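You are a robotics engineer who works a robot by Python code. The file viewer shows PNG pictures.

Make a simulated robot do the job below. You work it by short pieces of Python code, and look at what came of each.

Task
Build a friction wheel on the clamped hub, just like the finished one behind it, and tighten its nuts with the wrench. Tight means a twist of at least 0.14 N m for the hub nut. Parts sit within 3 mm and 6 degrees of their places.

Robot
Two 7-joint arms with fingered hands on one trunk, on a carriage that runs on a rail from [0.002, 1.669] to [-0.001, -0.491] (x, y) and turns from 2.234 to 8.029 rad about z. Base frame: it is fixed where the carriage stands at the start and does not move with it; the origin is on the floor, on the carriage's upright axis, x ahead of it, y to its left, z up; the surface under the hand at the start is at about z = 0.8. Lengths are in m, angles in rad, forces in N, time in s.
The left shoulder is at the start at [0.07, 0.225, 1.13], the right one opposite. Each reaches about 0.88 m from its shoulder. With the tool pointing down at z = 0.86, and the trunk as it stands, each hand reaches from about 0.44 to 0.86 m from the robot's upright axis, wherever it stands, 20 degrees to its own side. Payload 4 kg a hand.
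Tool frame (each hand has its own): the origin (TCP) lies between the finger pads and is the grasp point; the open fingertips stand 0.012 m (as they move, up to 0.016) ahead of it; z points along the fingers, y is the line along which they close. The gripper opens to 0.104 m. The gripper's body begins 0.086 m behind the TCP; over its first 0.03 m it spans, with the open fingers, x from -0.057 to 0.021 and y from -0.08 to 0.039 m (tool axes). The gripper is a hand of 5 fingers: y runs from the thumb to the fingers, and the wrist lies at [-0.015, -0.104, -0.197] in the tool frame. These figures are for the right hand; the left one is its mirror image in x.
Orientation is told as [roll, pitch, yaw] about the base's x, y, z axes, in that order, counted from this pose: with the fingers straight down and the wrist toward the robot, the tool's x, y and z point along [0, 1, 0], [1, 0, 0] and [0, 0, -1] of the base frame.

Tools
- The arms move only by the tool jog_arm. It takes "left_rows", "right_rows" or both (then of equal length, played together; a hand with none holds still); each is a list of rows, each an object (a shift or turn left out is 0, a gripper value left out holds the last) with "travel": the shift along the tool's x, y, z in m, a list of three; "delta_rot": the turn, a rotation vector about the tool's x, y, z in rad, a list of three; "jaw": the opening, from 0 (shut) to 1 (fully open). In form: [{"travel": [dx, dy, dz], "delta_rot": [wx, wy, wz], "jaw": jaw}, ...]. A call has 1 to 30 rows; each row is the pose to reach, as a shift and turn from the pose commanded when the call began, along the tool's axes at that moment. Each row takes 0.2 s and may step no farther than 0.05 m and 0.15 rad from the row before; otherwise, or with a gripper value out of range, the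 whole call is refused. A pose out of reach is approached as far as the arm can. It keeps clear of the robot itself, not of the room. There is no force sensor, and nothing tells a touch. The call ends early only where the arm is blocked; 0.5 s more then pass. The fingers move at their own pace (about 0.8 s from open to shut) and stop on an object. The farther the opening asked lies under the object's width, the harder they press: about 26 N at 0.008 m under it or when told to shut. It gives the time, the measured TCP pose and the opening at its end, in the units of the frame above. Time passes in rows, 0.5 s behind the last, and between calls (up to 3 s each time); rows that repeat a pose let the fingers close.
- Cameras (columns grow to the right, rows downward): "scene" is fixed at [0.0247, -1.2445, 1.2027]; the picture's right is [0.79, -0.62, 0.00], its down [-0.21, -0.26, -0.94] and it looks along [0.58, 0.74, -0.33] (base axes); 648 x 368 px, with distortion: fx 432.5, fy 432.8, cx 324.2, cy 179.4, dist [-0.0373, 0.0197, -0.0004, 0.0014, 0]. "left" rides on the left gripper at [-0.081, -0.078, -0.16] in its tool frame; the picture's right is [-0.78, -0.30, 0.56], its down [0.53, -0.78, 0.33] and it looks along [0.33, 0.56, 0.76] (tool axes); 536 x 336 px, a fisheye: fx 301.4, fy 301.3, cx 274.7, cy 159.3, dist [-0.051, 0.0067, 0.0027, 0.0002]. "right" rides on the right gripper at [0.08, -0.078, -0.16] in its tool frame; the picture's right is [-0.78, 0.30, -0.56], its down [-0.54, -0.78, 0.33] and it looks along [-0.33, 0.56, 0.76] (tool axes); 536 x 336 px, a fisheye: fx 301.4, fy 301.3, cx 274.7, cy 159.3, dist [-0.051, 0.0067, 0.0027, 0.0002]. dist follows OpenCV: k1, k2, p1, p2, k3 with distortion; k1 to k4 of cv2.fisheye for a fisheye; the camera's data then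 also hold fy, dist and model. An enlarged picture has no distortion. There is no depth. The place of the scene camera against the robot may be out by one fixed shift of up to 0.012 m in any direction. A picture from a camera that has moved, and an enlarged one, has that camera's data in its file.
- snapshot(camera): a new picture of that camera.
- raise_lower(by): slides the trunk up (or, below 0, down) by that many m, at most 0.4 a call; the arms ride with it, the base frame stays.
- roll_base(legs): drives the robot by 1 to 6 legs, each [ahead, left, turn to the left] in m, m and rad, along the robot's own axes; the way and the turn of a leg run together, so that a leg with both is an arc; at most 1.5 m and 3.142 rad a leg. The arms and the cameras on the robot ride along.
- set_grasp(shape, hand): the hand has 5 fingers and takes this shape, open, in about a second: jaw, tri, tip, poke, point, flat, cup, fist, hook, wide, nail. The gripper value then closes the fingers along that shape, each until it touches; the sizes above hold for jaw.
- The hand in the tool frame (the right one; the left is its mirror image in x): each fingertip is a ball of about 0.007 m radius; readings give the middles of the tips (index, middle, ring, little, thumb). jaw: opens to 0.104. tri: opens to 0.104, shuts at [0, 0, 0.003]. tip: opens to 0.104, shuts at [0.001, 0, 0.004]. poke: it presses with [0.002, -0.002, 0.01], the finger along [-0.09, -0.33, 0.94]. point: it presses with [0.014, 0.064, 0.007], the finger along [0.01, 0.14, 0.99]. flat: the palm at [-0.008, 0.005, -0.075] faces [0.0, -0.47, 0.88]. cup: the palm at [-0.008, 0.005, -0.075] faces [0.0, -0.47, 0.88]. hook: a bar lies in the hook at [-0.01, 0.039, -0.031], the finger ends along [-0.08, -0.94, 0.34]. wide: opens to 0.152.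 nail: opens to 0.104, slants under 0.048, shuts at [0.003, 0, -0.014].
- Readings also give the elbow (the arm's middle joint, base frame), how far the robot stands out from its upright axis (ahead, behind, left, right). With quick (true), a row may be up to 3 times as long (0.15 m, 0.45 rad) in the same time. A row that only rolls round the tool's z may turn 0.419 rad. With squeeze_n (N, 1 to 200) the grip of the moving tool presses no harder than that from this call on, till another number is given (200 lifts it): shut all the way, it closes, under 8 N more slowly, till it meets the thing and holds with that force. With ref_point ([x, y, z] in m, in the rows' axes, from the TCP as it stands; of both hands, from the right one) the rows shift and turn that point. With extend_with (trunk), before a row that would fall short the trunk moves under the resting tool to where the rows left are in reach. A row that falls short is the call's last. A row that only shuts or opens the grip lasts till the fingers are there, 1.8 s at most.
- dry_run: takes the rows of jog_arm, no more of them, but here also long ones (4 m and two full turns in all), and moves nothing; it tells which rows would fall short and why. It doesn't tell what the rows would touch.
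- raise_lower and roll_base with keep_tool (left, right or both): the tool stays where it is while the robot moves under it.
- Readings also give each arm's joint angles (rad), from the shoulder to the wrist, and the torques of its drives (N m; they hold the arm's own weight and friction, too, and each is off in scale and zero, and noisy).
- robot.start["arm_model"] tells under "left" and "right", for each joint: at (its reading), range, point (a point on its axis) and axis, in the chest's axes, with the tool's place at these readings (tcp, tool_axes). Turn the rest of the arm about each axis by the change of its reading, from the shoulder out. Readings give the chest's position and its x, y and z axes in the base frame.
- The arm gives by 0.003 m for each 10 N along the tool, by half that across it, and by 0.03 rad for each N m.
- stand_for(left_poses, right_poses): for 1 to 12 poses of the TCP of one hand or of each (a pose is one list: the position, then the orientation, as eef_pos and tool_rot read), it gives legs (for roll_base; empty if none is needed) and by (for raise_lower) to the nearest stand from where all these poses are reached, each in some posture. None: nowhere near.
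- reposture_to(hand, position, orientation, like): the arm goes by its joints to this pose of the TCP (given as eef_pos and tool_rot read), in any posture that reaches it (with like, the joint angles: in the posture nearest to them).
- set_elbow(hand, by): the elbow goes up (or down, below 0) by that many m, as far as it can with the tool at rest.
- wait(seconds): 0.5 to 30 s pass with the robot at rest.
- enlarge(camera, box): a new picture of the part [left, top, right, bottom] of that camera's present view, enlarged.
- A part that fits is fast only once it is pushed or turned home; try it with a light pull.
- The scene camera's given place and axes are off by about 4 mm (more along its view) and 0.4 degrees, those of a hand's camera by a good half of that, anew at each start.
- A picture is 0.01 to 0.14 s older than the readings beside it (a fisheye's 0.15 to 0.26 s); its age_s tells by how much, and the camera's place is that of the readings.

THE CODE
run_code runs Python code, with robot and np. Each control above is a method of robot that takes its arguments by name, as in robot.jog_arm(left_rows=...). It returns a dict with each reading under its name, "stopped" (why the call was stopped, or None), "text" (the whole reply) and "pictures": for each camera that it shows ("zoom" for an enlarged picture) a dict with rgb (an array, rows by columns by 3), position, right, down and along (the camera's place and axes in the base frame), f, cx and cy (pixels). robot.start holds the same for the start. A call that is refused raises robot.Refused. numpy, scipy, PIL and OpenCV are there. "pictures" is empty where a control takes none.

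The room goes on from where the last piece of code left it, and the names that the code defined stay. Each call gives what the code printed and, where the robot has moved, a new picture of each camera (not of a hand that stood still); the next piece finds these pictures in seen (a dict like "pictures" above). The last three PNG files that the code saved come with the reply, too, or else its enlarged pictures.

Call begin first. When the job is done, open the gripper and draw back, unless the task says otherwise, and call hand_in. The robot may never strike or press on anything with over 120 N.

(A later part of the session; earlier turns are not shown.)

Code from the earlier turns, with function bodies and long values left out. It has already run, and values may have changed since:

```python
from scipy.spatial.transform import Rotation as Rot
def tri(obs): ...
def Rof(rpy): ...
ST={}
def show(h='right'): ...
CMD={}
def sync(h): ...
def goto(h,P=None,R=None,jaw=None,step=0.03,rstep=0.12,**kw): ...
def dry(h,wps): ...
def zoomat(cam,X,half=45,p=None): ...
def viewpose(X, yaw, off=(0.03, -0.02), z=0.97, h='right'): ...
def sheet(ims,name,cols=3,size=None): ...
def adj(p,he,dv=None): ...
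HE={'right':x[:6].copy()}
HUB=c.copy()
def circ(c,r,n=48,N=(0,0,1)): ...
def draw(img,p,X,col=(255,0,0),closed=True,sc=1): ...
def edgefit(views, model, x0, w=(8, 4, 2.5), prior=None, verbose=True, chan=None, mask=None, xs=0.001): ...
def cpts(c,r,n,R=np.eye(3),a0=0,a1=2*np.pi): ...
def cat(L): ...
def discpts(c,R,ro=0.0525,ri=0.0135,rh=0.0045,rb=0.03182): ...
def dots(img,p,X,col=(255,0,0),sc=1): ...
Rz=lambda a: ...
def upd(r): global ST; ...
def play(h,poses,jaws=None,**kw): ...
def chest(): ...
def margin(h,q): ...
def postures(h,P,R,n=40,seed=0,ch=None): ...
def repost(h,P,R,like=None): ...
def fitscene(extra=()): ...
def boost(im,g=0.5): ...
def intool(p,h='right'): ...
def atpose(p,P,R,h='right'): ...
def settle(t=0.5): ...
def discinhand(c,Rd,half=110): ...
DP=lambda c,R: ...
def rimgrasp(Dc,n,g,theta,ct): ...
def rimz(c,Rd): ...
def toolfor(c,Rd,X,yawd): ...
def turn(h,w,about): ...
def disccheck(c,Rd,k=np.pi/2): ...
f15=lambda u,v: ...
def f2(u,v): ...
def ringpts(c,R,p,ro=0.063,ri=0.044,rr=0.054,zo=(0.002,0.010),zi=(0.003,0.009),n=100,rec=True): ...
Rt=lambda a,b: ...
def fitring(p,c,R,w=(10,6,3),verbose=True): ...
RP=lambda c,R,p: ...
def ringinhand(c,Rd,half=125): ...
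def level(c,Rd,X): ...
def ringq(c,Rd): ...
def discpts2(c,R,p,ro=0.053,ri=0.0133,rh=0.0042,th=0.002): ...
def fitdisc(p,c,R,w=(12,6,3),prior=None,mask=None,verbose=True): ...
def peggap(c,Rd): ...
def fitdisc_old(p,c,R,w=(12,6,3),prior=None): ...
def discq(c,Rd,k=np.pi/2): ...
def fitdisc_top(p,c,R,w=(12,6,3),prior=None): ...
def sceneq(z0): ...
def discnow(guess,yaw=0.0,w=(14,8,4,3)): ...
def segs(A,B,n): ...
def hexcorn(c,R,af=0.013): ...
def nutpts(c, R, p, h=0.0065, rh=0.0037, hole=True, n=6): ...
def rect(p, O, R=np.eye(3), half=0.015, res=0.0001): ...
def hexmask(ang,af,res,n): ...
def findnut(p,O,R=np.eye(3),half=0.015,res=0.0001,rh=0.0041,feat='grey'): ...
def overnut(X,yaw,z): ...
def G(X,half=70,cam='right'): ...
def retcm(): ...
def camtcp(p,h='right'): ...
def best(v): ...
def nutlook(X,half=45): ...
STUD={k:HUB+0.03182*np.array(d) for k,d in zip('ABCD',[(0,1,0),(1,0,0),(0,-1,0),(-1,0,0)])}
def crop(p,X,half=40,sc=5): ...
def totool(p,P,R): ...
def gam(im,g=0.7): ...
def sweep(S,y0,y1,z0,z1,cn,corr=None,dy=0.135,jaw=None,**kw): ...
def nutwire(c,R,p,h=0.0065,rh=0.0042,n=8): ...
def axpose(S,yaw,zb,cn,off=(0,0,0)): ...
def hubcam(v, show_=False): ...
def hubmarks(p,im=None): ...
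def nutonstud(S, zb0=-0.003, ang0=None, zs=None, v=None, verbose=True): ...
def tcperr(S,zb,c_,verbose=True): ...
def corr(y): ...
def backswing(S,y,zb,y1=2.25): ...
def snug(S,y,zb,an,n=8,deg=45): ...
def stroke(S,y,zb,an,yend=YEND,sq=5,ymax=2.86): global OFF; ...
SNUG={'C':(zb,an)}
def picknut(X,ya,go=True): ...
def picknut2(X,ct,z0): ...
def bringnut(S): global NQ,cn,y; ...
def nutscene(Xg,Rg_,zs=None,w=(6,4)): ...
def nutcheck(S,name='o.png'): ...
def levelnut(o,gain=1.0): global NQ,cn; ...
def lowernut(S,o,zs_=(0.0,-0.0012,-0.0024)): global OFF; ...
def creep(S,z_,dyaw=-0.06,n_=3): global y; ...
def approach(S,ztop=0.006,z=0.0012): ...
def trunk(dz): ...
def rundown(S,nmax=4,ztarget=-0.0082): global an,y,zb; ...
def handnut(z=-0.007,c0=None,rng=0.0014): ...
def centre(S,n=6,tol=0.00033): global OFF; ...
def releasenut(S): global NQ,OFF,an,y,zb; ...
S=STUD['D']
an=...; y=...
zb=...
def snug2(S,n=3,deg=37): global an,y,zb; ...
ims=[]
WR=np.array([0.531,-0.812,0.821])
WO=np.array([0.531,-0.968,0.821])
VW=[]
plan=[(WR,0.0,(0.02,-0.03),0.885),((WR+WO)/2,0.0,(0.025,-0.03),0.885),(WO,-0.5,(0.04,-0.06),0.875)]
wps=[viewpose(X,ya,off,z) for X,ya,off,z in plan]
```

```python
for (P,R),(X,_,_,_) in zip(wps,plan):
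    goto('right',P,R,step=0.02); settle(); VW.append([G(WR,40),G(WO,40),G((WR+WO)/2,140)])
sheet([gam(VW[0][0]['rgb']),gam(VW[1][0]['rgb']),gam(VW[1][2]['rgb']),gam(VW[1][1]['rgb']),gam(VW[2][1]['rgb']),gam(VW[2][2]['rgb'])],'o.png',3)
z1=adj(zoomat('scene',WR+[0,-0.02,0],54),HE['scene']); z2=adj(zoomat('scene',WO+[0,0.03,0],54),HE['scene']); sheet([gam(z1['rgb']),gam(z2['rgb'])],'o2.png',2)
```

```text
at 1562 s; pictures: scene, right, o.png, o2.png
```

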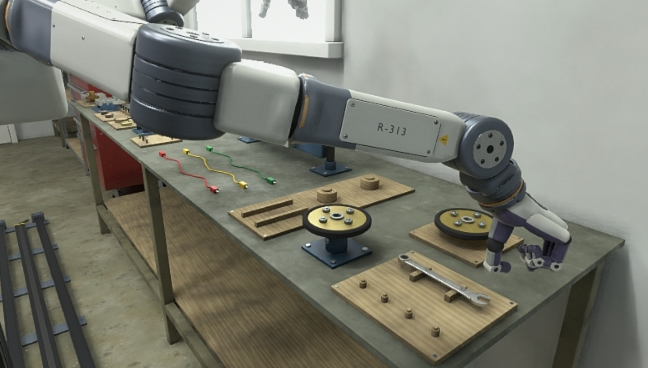

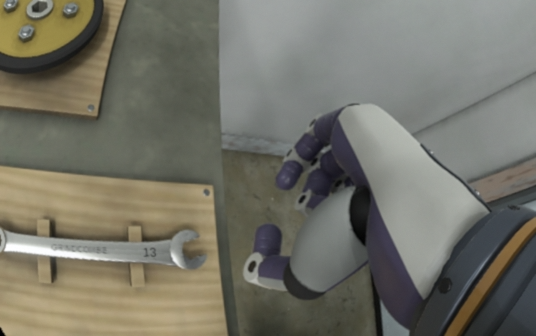

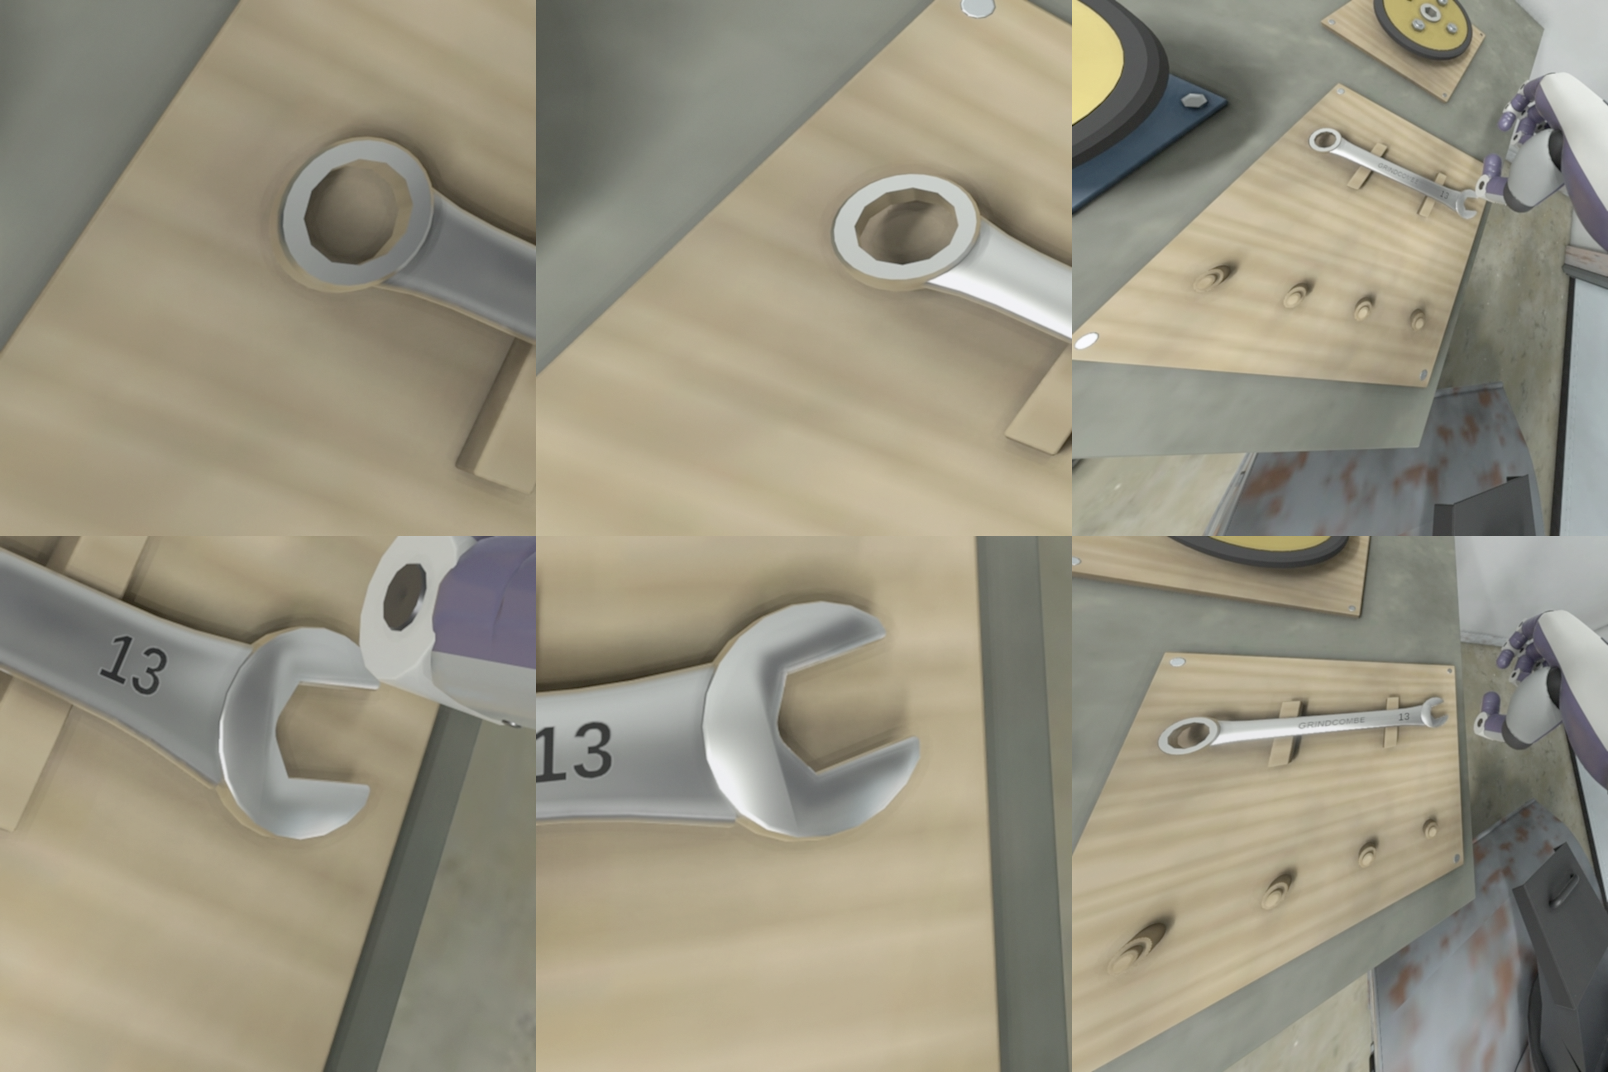

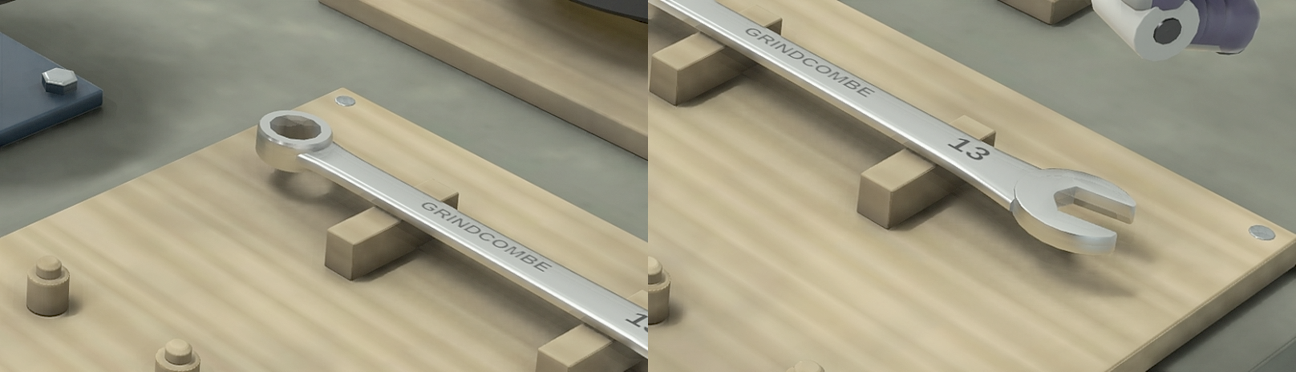

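```python
def poly(c,r,n,a,Rn=np.eye(3),m=6):
    C=[c+Rn@np.array([r*np.cos(a+2*np.pi*i/n),r*np.sin(a+2*np.pi*i/n),0]) for i in range(n)]
    return cat([segs(C[i],C[(i+1)%n],m) for i in range(n)])
X,e=tri([(VW[0][0],(358,212)),(VW[1][0],(906-536,226)),(z1,(294,128))]); print(X,e)
def mring(x,p):
    Rn=Rot.from_rotvec([x[3],x[4],0]).as_matrix(); c=x[:3]+(x[8:11] if p is z1 else (x[11:14] if p is VW[1][0] else 0))
    return cat([poly(c,x[5],12,x[6],Rn),cpts(c,x[7],60,Rn)])
bestf=None
for a in np.radians([0,15]):
    x0=np.r_[X,0,0,0.0078,a,0.0105,0,0,0,0,0,0]
    x=edgefit([VW[0][0],VW[1][0],z1],mring,x0,w=(10,6,3,2),prior=lambda x:x[8:]/0.001,xs=[1e-3]*3+[0.1,0.1,1e-3,0.1,1e-3]+[1e-3]*6); print(x.round(4))
    if a==0: xa=x
sheet([dots(gam(p['rgb']),p,mring(xx,p)[0]) for xx in (xa,x) for p in (VW[0][0],VW[1][0],z1)],'o.png',3)
for i in range(5): r=settle(); print(r['right_joint torques'])
```

```text
[ 0.5348 -0.8162  0.8259] [0.0007, 0.0011, 0.0005]
n 374 med 0.18 inl 0.99
[ 0.5349 -0.8156  0.8262  0.0013  0.0355  0.0074  0.0112  0.0101  0.0003 -0.0002  0.0002  0.0003 -0.0021  0.0007]
n 383 med 0.23 inl 0.94
[ 0.5349 -0.8155  0.8265  0.      0.0349  0.0075  0.4752  0.0101  0.0002 -0.0003 -0.0001  0.0003 -0.0021  0.0006]
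[10.64, 12.43, 4.91, -0.48, -0.01, 0.79, -0.15]
[10.49, 12.24, 5.03, -0.07, 0.05, 0.82, -0.12]
[10.8, 11.75, 5.04, -0.26, -0.05, 0.79, -0.11]
[10.95, 11.81, 5.04, -0.25, -0.03, 0.82, -0.07]
[10.66, 11.85, 5.11, -0.12, -0.02, 0.79, -0.14]
at 1565 s; pictures: scene, o.png
```

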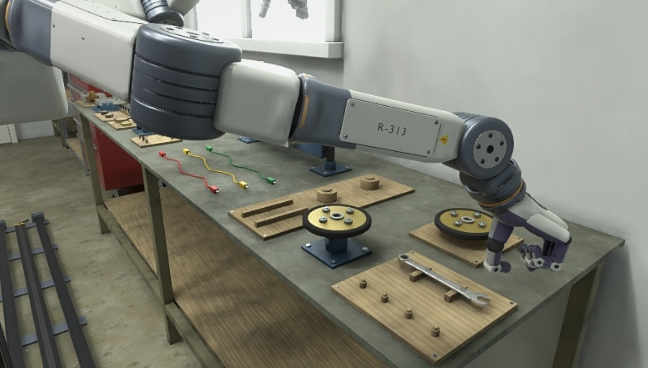

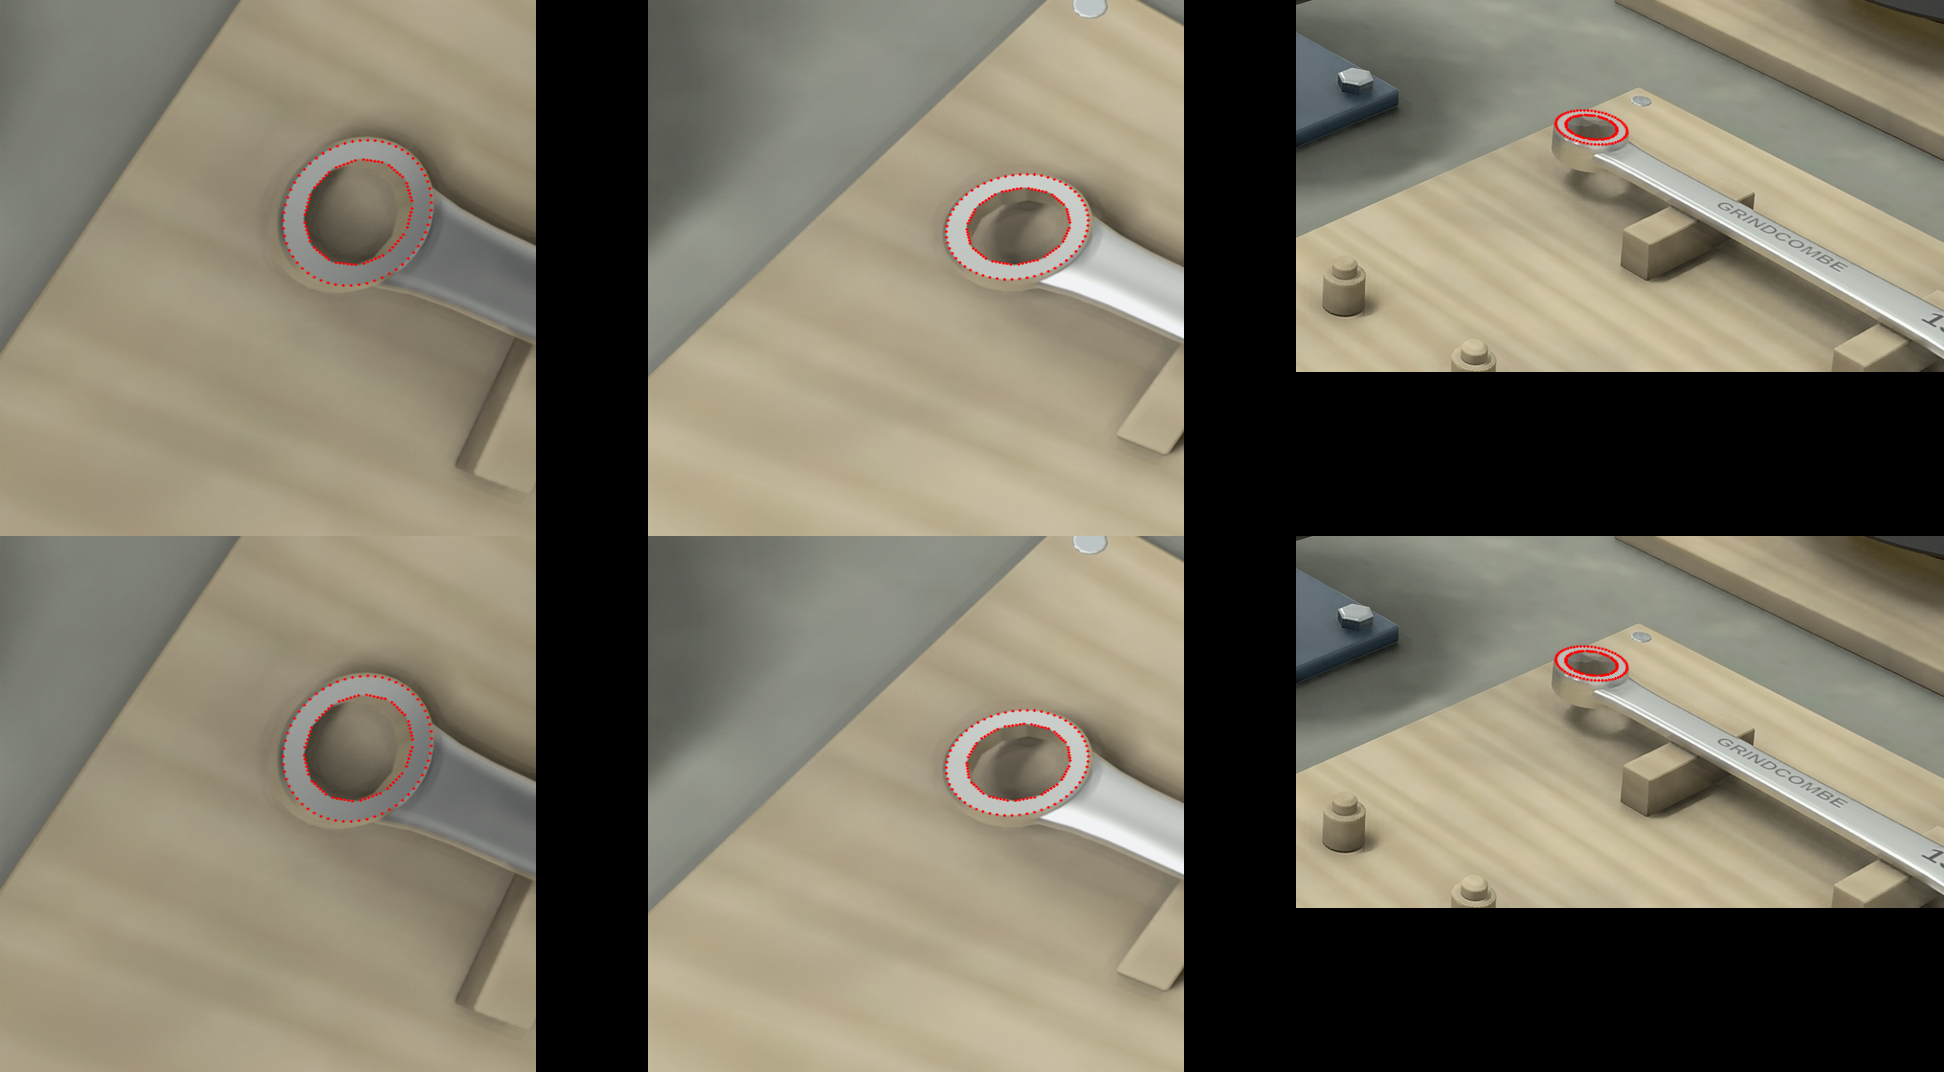

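```python
a,b=VW[1][1],VW[2][1]
pairs={'tipU':((378,688-536),(885-536,636-536),(1133-648,207)),'thrU':((301,682-536),(787-536,674-536),(1076-648,186)),'mid':((275,730-536),(777-536,733-536),(1056-648,194)),'thrL':((289,777-536),(817-536,773-536),(1061-648,208)),'tipL':((368,787-536),(918-536,738-536),(1116-648,232))}
JP={}
for k,(u1,u2,u3) in pairs.items():
    X,e=tri([(a,u1),(b,u2),(z2,u3)]); JP[k]=X; print(k,X.round(4),e)
im1=rect(b,np.array([0.533,-0.968,0.8245]),np.eye(3),0.03,0.0001); im2=rect(VW[1][2],np.array([0.533,-0.89,0.823]),np.eye(3),0.1,0.00025)
sheet([gam(im1),gam(im2)],'o.png',2)
print(robot.start['arm_model']['right'])
print(robot.stand_for(right_poses=[[0.533,-0.89,0.825,0,0,np.pi],[0.533,-0.89,0.92,0,0,np.pi]])['text'])
print(ST['robot x, y, heading'],ST['trunk travel left (down, up)'],ST['chest position'])
```

```text
tipU [ 0.5464 -0.9743  0.8242] [0.0008, 0.0008, 0.0009]
thrU [ 0.5423 -0.9611  0.8246] [0.0009, 0.0008, 0.0008]
mid [ 0.535  -0.9599  0.8246] [0.0009, 0.001, 0.0005]
thrL [ 0.5298 -0.9646  0.8254] [0.0008, 0.0008, 0.0005]
tipL [ 0.5328 -0.9781  0.8249] [0.0007, 0.0008, 0.0008]
{'at': [-0.1864, 1.12591, 1.04091, 2.14065, 1.40045, -1.8579, 0.18274], 'range': [[-1.15192, 2.96706], [-0.40143, 2.56563], [-2.56563, 2.56563], [0.03491, 2.51327], [-2.86234, 2.86234], [-2.00713, 2.00713], [-3.00197, 3.00197]], 'point': [[0.07, -0.155, 0.0], [0.07, -0.225, 0.0], [0.0618, -0.3171, -0.0431], [0.0557, -0.5393, -0.1304], [0.1209, -0.5407, -0.049], [0.2477, -0.5027, 0.1238], [0.2808, -0.5027, 0.0798]], 'axis': [[0.0, -1.0, 0.0], [-0.9827, 0.0, 0.1854], [-0.0798, -0.9027, -0.4229], [-0.7633, -0.2175, 0.6083], [0.5828, 0.1744, 0.7937], [0.1453, -0.9833, 0.1094], [0.6018, 0.0001, -0.7986]], 'slides': [False, False, False, False, False, False, False], 'tcp':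 [0.3522, -0.4877, -0.0735], 'tool_axes': [[-0.0002, 1.0, 0.0], [1.0, 0.0002, 0.0], [0.0, 0.0, -1.0]]}
legs: [[0.0, -0.2005, 0.0], [0.0, 0.0, 0.524]]
by: -0.1
[-0.0023, -0.2903, -0.001] [-0.722, 0.218] [-0.0014, -0.2911, 1.228]
at 1565 s; pictures: scene, o.png
```

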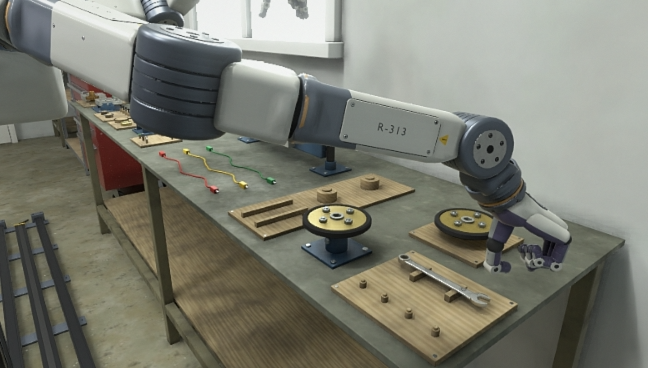

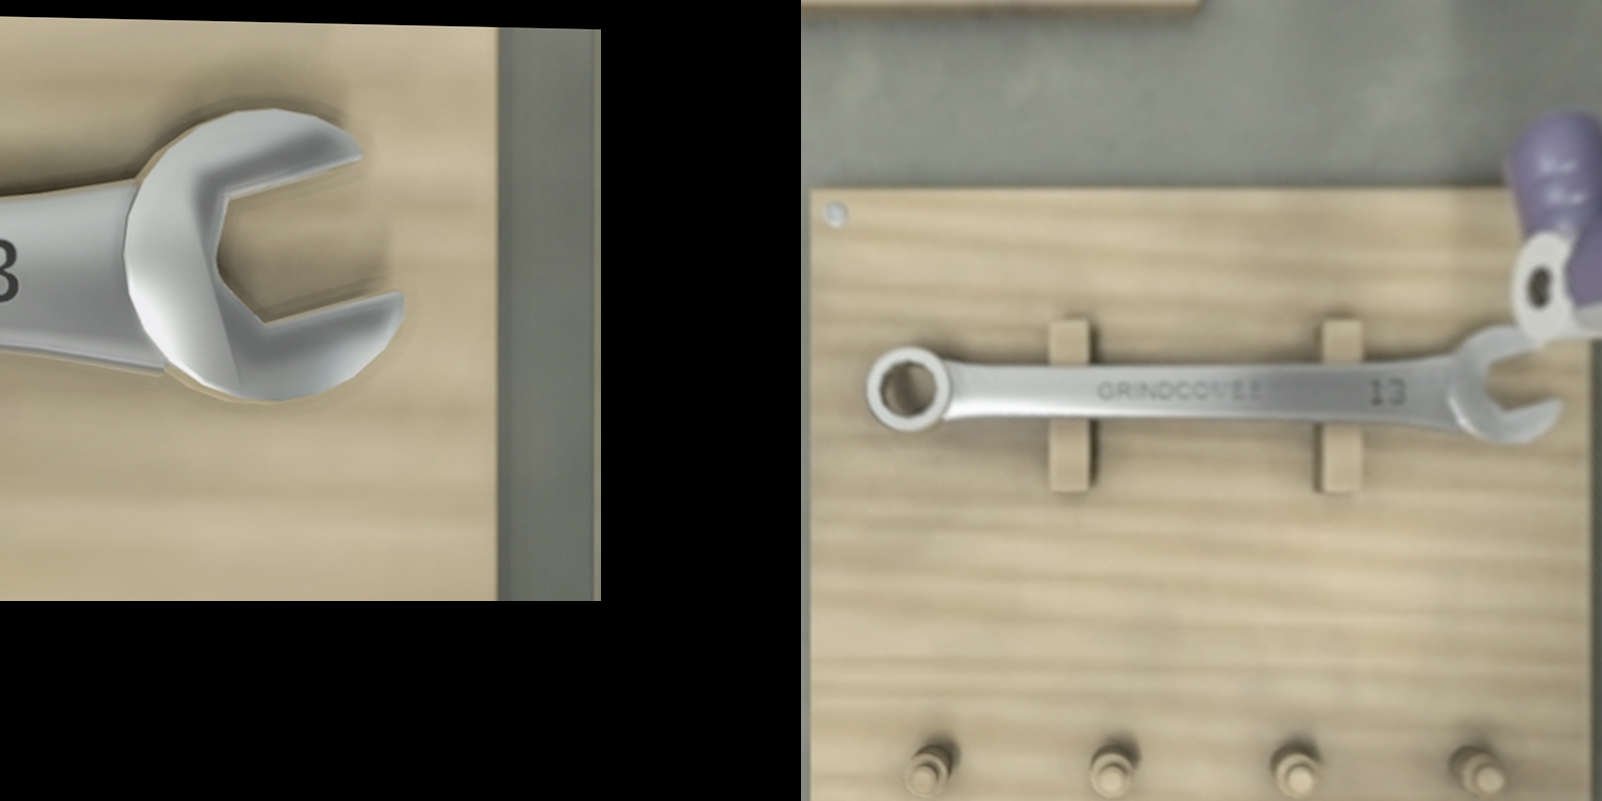

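```python
c0,Rc0=chest(); print(c0,Rc0.round(3))
Pw=np.array([0.5355,-0.892,0.824]); Rw=Rof([0,0,np.pi])
for yb in (-0.49,-0.42):
  for hd in (-20,0,20):
    for zc in (1.13,1.23,1.33):
        ch=(np.array([0,yb,zc]),Rz(np.radians(hd))@Rc0)
        o_=postures('right',Pw,Rw,n=14,ch=ch)
        print(yb,hd,zc,[(round(m,2),q.round(2).tolist(),e.round(2).tolist()) for m,q,e in o_[:1]],len(o_))
```

```text
[-0.0014 -0.2911  1.228 ] [[ 1.     0.002  0.   ]
 [-0.002  1.     0.   ]
 [ 0.     0.     1.   ]]
-0.49 -20 1.13 [] 0
-0.49 -20 1.23 [] 0
-0.49 -20 1.33 [] 0
-0.49 0 1.13 [(np.float64(0.29), [1.66, -0.11, 2.19, 0.97, 0.71, 1.64, -0.65], [0.41, -0.69, 1.15])] 9
-0.49 0 1.23 [(np.float64(0.34), [1.4, -0.06, 2.09, 0.75, 0.91, 1.62, -0.59], [0.4, -0.71, 1.16])] 8
-0.49 0 1.33 [] 0
-0.49 20 1.13 [(np.float64(0.47), [1.62, 0.14, 1.98, 1.32, 0.86, 1.54, -0.95], [0.48, -0.63, 1.14])] 11
-0.49 20 1.23 [(np.float64(0.4), [1.48, 0.23, 2.17, 1.15, 0.86, 1.41, -0.82], [0.48, -0.66, 1.19])] 9
-0.49 20 1.33 [(np.float64(0.49), [1.11, 0.25, 1.99, 0.84, 1.25, 1.52, -0.74], [0.45, -0.67, 1.18])] 8
-0.42 -20 1.13 [] 0
-0.42 -20 1.23 [] 0
-0.42 -20 1.33 [] 0
-0.42 0 1.13 [(np.float64(0.32), [1.63, 0.09, 2.25, 0.78, 0.59, 1.66, -0.66], [0.41, -0.69, 1.14])] 8
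-0.42 0 1.23 [(np.float64(0.33), [1.36, 0.17, 2.15, 0.49, 0.81, 1.67, -0.57], [0.39, -0.72, 1.15])] 9
-0.42 0 1.33 [] 0
-0.42 20 1.13 [(np.float64(0.5), [1.65, 0.35, 2.04, 1.15, 0.72, 1.51, -0.93], [0.48, -0.63, 1.15])] 10
-0.42 20 1.23 [(np.float64(0.48), [1.34, 0.37, 2.01, 0.97, 1.01, 1.53, -0.9], [0.47, -0.64, 1.15])] 8
-0.42 20 1.33 [(np.float64(0.46), [1.07, 0.48, 2.1, 0.57, 1.13, 1.53, -0.7], [0.44, -0.68, 1.18])] 7
at 1565 s; pictures: none, as the robot has not moved
```

```python
for yb,hd,zc in [(-0.49,0,1.13),(-0.49,0,1.23),(-0.49,20,1.23),(-0.49,35,1.23),(-0.49,35,1.13)]:
    ch=(np.array([0,yb,zc]),Rz(np.radians(hd))@Rc0)
    o_=postures('right',Pw,Rw,n=60,ch=ch); print(yb,hd,zc)
    seen_=set()
    for m,q,e in o_:
        key=(np.sign(q[2]),np.sign(q[5]),np.sign(q[6]))
        if key not in seen_: seen_.add(key); print('   ',round(m,2),q.round(2).tolist(),e.round(2).tolist())
```

```text
-0.49 0 1.13
    0.3 [1.67, -0.1, 2.21, 0.97, 0.69, 1.63, -0.64] [0.41, -0.7, 1.15]
    0.25 [1.71, -0.07, 2.31, 0.97, -2.55, -1.6, 2.54] [0.41, -0.71, 1.16]
    0.14 [1.57, 0.71, -1.97, 0.97, -1.2, 1.87, 0.22] [0.34, -0.92, 1.12]
    0.04 [1.45, 0.74, -1.71, 0.97, 1.77, -1.97, -2.9] [0.33, -0.93, 1.09]
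-0.49 0 1.23
    0.35 [1.44, -0.03, 2.21, 0.75, 0.78, 1.58, -0.55] [0.41, -0.72, 1.17]
    0.35 [1.42, -0.05, 2.13, 0.75, -2.28, -1.61, 2.57] [0.4, -0.72, 1.17]
    0.2 [1.29, 0.62, -1.76, 0.75, -1.39, 1.8, 0.13] [0.35, -0.9, 1.15]
-0.49 20 1.23
    0.41 [1.47, 0.22, 2.15, 1.15, 0.88, 1.42, -0.82] [0.48, -0.65, 1.19]
    0.4 [1.29, 0.14, 1.87, 1.15, -1.94, -1.6, 2.21] [0.47, -0.63, 1.13]
    0.31 [1.15, 1.23, -1.66, 1.15, -1.34, 1.7, 0.23] [0.36, -0.93, 1.17]
    0.11 [0.81, 1.21, -1.15, 1.15, 1.61, -1.82, -2.89] [0.35, -0.93, 1.14]
-0.49 35 1.23
    0.51 [-0.64, 1.66, -0.22, 1.27, -1.05, 1.44, 0.11] [0.41, -0.89, 1.24]
    0.47 [1.38, 0.49, 2.1, 1.27, 1.01, 1.41, -1.01] [0.52, -0.62, 1.16]
    0.46 [1.23, 0.43, 1.95, 1.27, -1.92, -1.55, 2.06] [0.51, -0.6, 1.12]
    0.34 [-0.73, 1.43, 0.21, 1.27, -1.38, 1.67, 0.2] [0.37, -0.92, 1.18]
    0.18 [-0.97, 1.95, -0.31, 1.27, -0.59, 1.21, -0.11] [0.46, -0.83, 1.28]
    0.04 [-1.1, 2.09, -0.42, 1.27, 2.82, -1.14, 2.88] [0.48, -0.79, 1.29]
-0.49 35 1.13
    0.53 [1.59, 0.45, 1.92, 1.42, 0.88, 1.48, -1.11] [0.52, -0.6, 1.13]
    0.49 [1.54, 0.43, 1.88, 1.42, -2.19, -1.52, 2.0] [0.52, -0.59, 1.11]
    0.48 [-0.01, 1.87, -0.79, 1.42, -0.95, 1.52, 0.11] [0.39, -0.9, 1.22]
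    0.25 [-0.84, 2.31, -0.78, 1.42, -0.13, 1.2, -0.42] [0.48, -0.75, 1.27]
    0.09 [1.03, 1.75, -1.49, 1.42, 1.89, -1.77, -2.91] [0.35, -0.93, 1.15]
    0.06 [-0.61, 2.16, -0.71, 1.42, 2.69, -1.26, 2.94] [0.45, -0.81, 1.27]
at 1565 s; pictures: none, as the robot has not moved
```

```python
print(ST['left_elbow'],ST['left_eef_pos'],ST['stands out'])
goto('right',np.r_[CMD['right'][0][:2],0.97],step=0.02)
goto('right',np.array([0.52,-0.72,0.99]),[0,0,1.2]); 
upd(robot.set_grasp(shape='tri',hand='right')); show(); print(ST['right_fingertips'])
r=upd(robot.roll_base(legs=[[0,-0.198,0],[0,0,0.38]])); print(r['stopped'],ST['robot x, y, heading'],ST['left_eef_pos'],ST['left_elbow']); settle(); sync('right'); sync('left'); show()
```

```text
[0.4129, -0.072, 1.2324] [0.6256, -0.3193, 1.2267] [0.701, 0.228, 2.18, 0.779]
right pos [0.5198, -0.7225, 0.9921] rot [-0.001, 0.001, 1.199] open 0.0951 q [1.004, 1.258, -0.944, 1.41, 1.977, -1.342, -1.161] t 1570.4
[[0.0088, 0.058, 0.003], [-0.0092, 0.0512, 0.0042], [-0.0245, -0.0073, -0.0564], [-0.036, -0.0091, -0.0626], [0.0022, -0.0574, 0.002]]
None [0.0023, -0.4846, 0.372] [0.5923, -0.2842, 1.2282] [0.3025, -0.1346, 1.2316]
right pos [0.6423, -0.6963, 0.9919] rot [-0.002, -0.001, 1.575] open 0.0968 q [1.005, 1.258, -0.944, 1.412, 1.977, -1.342, -1.159] t 1573.8
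at 1574 s; pictures: scene, right, left
```

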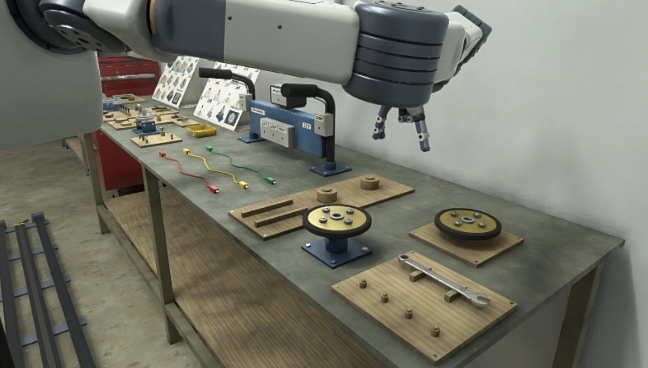

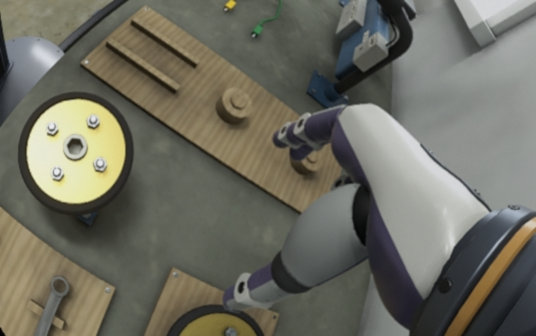

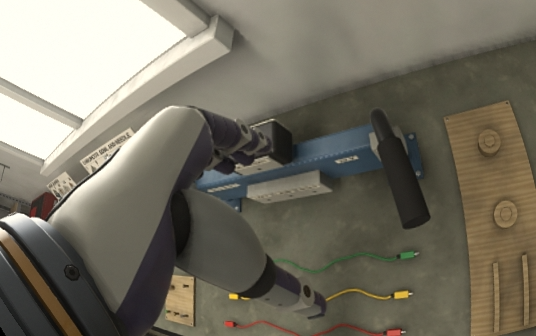

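```python
v=G(HUB,70); vh=hubcam(v); print('shift',vh['shift'])
PW=np.array([0.5355,-0.885,0.8245])
path=[(np.array([0.58,-0.80,0.96]),Rof([0,0,2.3])),(PW+[0,0,0.10],Rof([0,0,2.9])),(PW+[0,0,0.07],Rof([0,0,np.pi-1e-4])),(PW,Rof([0,0,np.pi-1e-4]))]
print(dry('right',path))
```

```text
shift [-0.0004 -0.0022  0.0001]
every row is in reach
right fingertips at the last pose, as now bent (base frame): [[0.476, -0.894, 0.822], [0.476, -0.876, 0.821], [0.542, -0.86, 0.881], [0.544, -0.849, 0.887], [0.595, -0.885, 0.824]]
at 1576 s; pictures: scene, 2899_zoom.png
```

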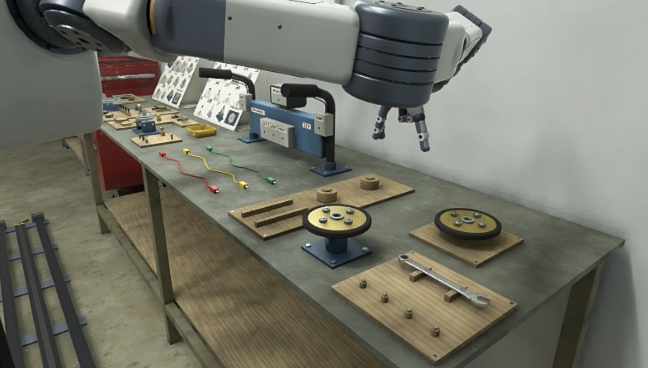

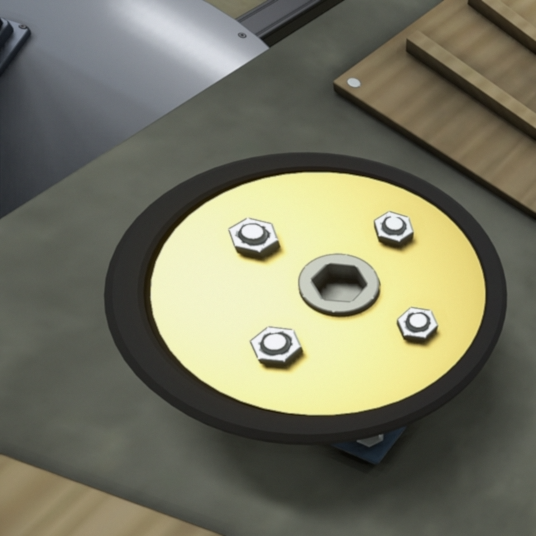

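```python
goto('right',*path[0],jaw=0.33); goto('right',*path[1]); goto('right',*path[2]); goto('right',PW+[0,0,0.035],path[2][1],step=0.012); settle(); show(); print(ST['right_fingertips'],ST['right_elbow'])
v=G((WR+WO)/2,120); P,R=best(v)
im=rect(v,np.array([0.5355,-0.9,0.8235]),np.eye(3),0.09,0.00025)
zs=adj(zoomat('scene',PW+[0,0,0.01],70),HE['scene'])
sheet([gam(v['rgb']),gam(im),gam(zs['rgb'])],'o.png',3); print(P)
```

```text
right pos [0.5369, -0.8858, 0.8596] rot [0.001, 0.0, -3.142] open 0.0322 q [0.817, 1.292, -1.112, 1.236, 1.655, -1.874, -2.857] t 1584.0
[[0.0084, 0.0244, 0.0054], [-0.009, 0.0235, 0.0034], [-0.0256, -0.0074, -0.0546], [-0.0368, -0.0078, -0.0611], [0.0001, -0.0242, 0.0032]] [0.3472, -0.9362, 1.1601]
[ 0.5359 -0.8856  0.8603]
at 1584 s; pictures: scene, right
```

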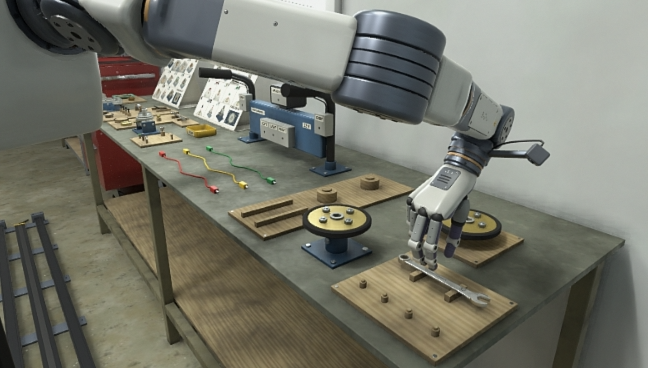

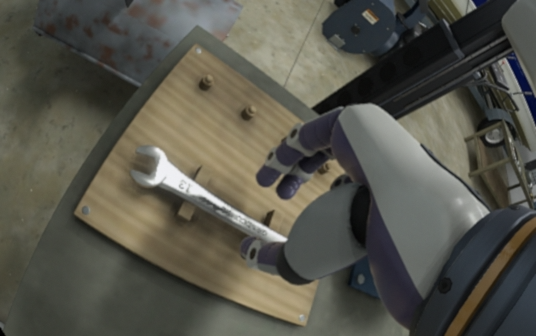

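View /workdir/runs/start0/o.png

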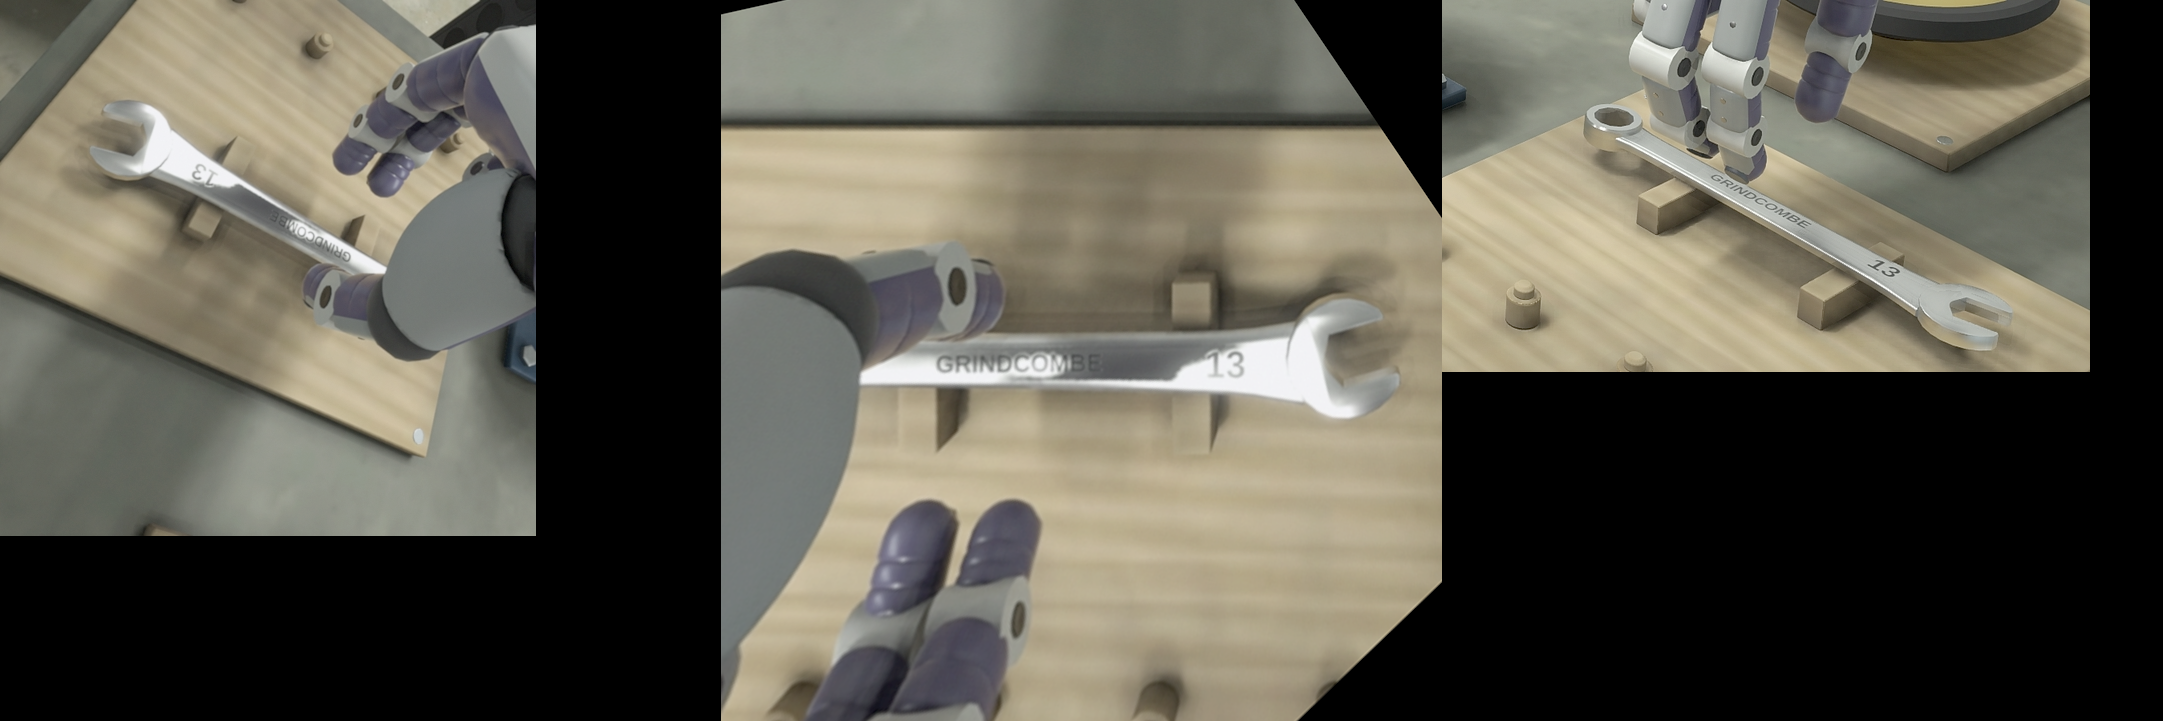

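```python
RW=path[2][1]
goto('right',np.array([0.5352,-0.8855,0.8252]),RW,step=0.008); settle(); show()
FT=[]
for i in range(4): FT.append(settle()['right_fingertips'])
print(np.mean(FT,0).round(4))
v=G(PW,70); P,R=best(v); print(P,camtcp(v)[0])
zs=adj(zoomat('scene',PW,54),HE['scene'])
tips=np.array([P+R@np.array(t) for t in np.mean(FT,0)[[0,1,4]]]); print(tips)
hl=np.array([[0.5353+s,yy,0.8217] for s in (-0.007,0.007) for yy in np.arange(-0.92,-0.85,0.003)])
sheet([dots(dots(gam(v['rgb']),v,tips),v,hl,(0,0,255)),dots(dots(gam(zs['rgb']),zs,tips),zs,hl,(0,0,255))],'p1.png',2)
```

```text
right pos [0.5339, -0.8842, 0.8271] rot [0.001, 0.0, -3.142] open 0.0322 q [0.771, 1.246, -1.124, 1.183, 1.637, -1.813, -2.882] t 1586.1
[[ 0.0084  0.0244  0.0054]
 [-0.009   0.0235  0.0034]
 [-0.0256 -0.0074 -0.0546]
 [-0.0368 -0.0078 -0.0611]
 [ 0.0001 -0.0242  0.0032]]
[ 0.5339 -0.8841  0.8269] [ 0.5338 -0.884   0.8266]
[[ 0.5095 -0.8925  0.8215]
 [ 0.5104 -0.8751  0.8235]
 [ 0.5581 -0.8842  0.8236]]
at 1588 s; pictures: scene, right, p1.png
```

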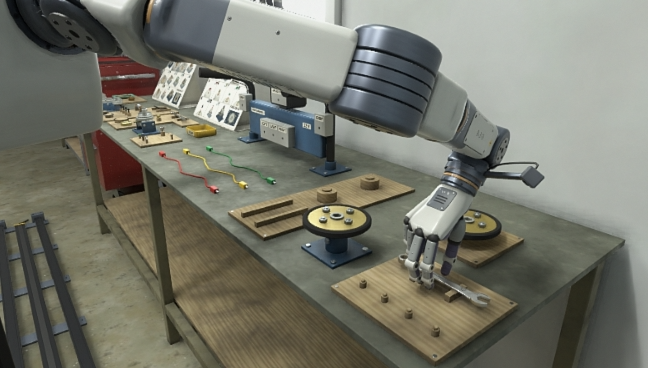

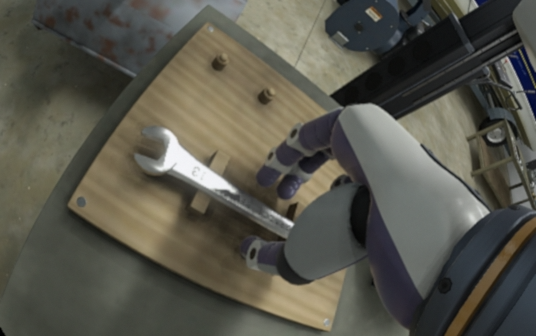

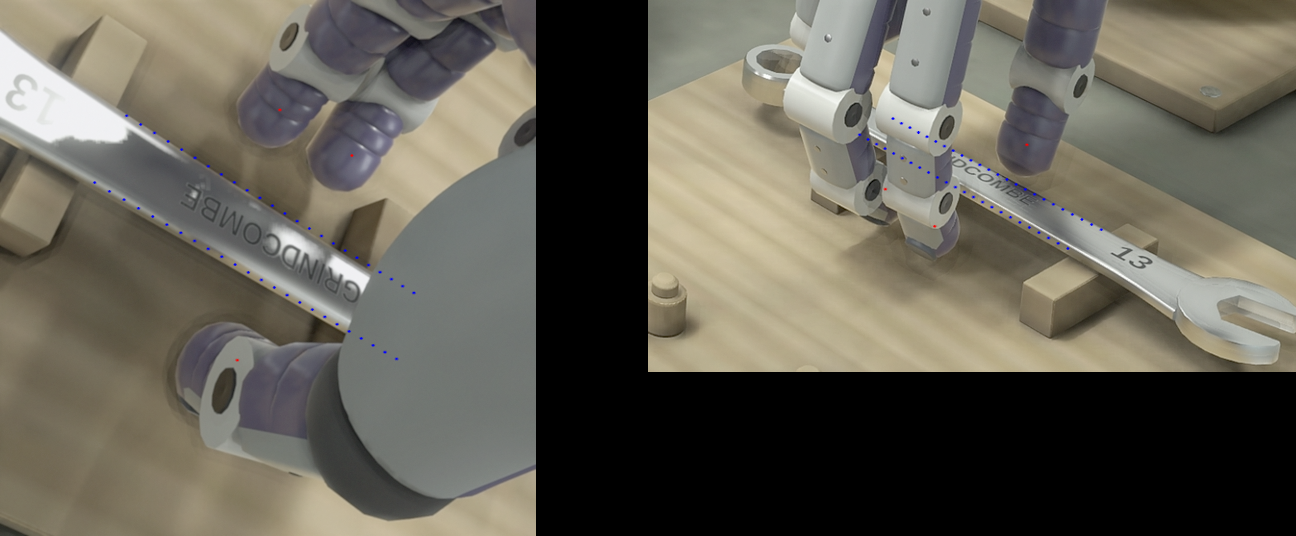

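```python
goto('right',CMD['right'][0]+[0.0012,0,-0.0016],jaw=0.2); settle(); v=G(PW,70); print(best(v)[0],ST['right_fingertips'])
dz=0.8251-best(v)[0][2]
if abs(dz)>0.0005: trunk(dz); settle()
v0=G(PW+[0,-0.04,0],110); PG=best(v0); print(PG[0]); CG=(CMD['right'][0].copy(),CMD['right'][1].copy())
goto('right',jaw=0.0,squeeze_n=15); settle(); print(ST['right_opening'],ST['right_fingertips']); v1=G(PW+[0,-0.04,0],110); s1=adj(zoomat('scene',PW,75),HE['scene'])
goto('right',CMD['right'][0]+[0,0,0.012],step=0.004); settle(); print(ST['right_opening'],ST['right_fingertips']); v2=G(PW+[0,-0.04,0.012],110); s2=adj(zoomat('scene',PW,75),HE['scene'])
sheet([gam(v0['rgb']),gam(v1['rgb']),gam(v2['rgb']),gam(s1['rgb']),gam(s2['rgb'])],'p2.png',3)
```

```text
[ 0.5356 -0.8839  0.825 ] [[0.0089, 0.0159, 0.0028], [-0.0085, 0.0174, 0.0026], [-0.0247, -0.0068, -0.0578], [-0.0365, -0.0085, -0.0633], [0.0003, -0.0143, 0.0017]]
[ 0.5356 -0.8839  0.825 ]
0.0026 [[0.0077, 0.0034, 0.002], [-0.0098, 0.0039, 0.0016], [-0.0247, -0.0076, -0.0634], [-0.0355, -0.0058, -0.0689], [0.0014, -0.0023, -0.0002]]
0.0021 [[0.0083, 0.003, 0.0015], [-0.0094, 0.0039, 0.0017], [-0.0249, -0.0055, -0.0634], [-0.0359, -0.0069, -0.07], [0.0018, 0.0011, -0.0014]]
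at 1593 s; pictures: scene, right, p2.png
```

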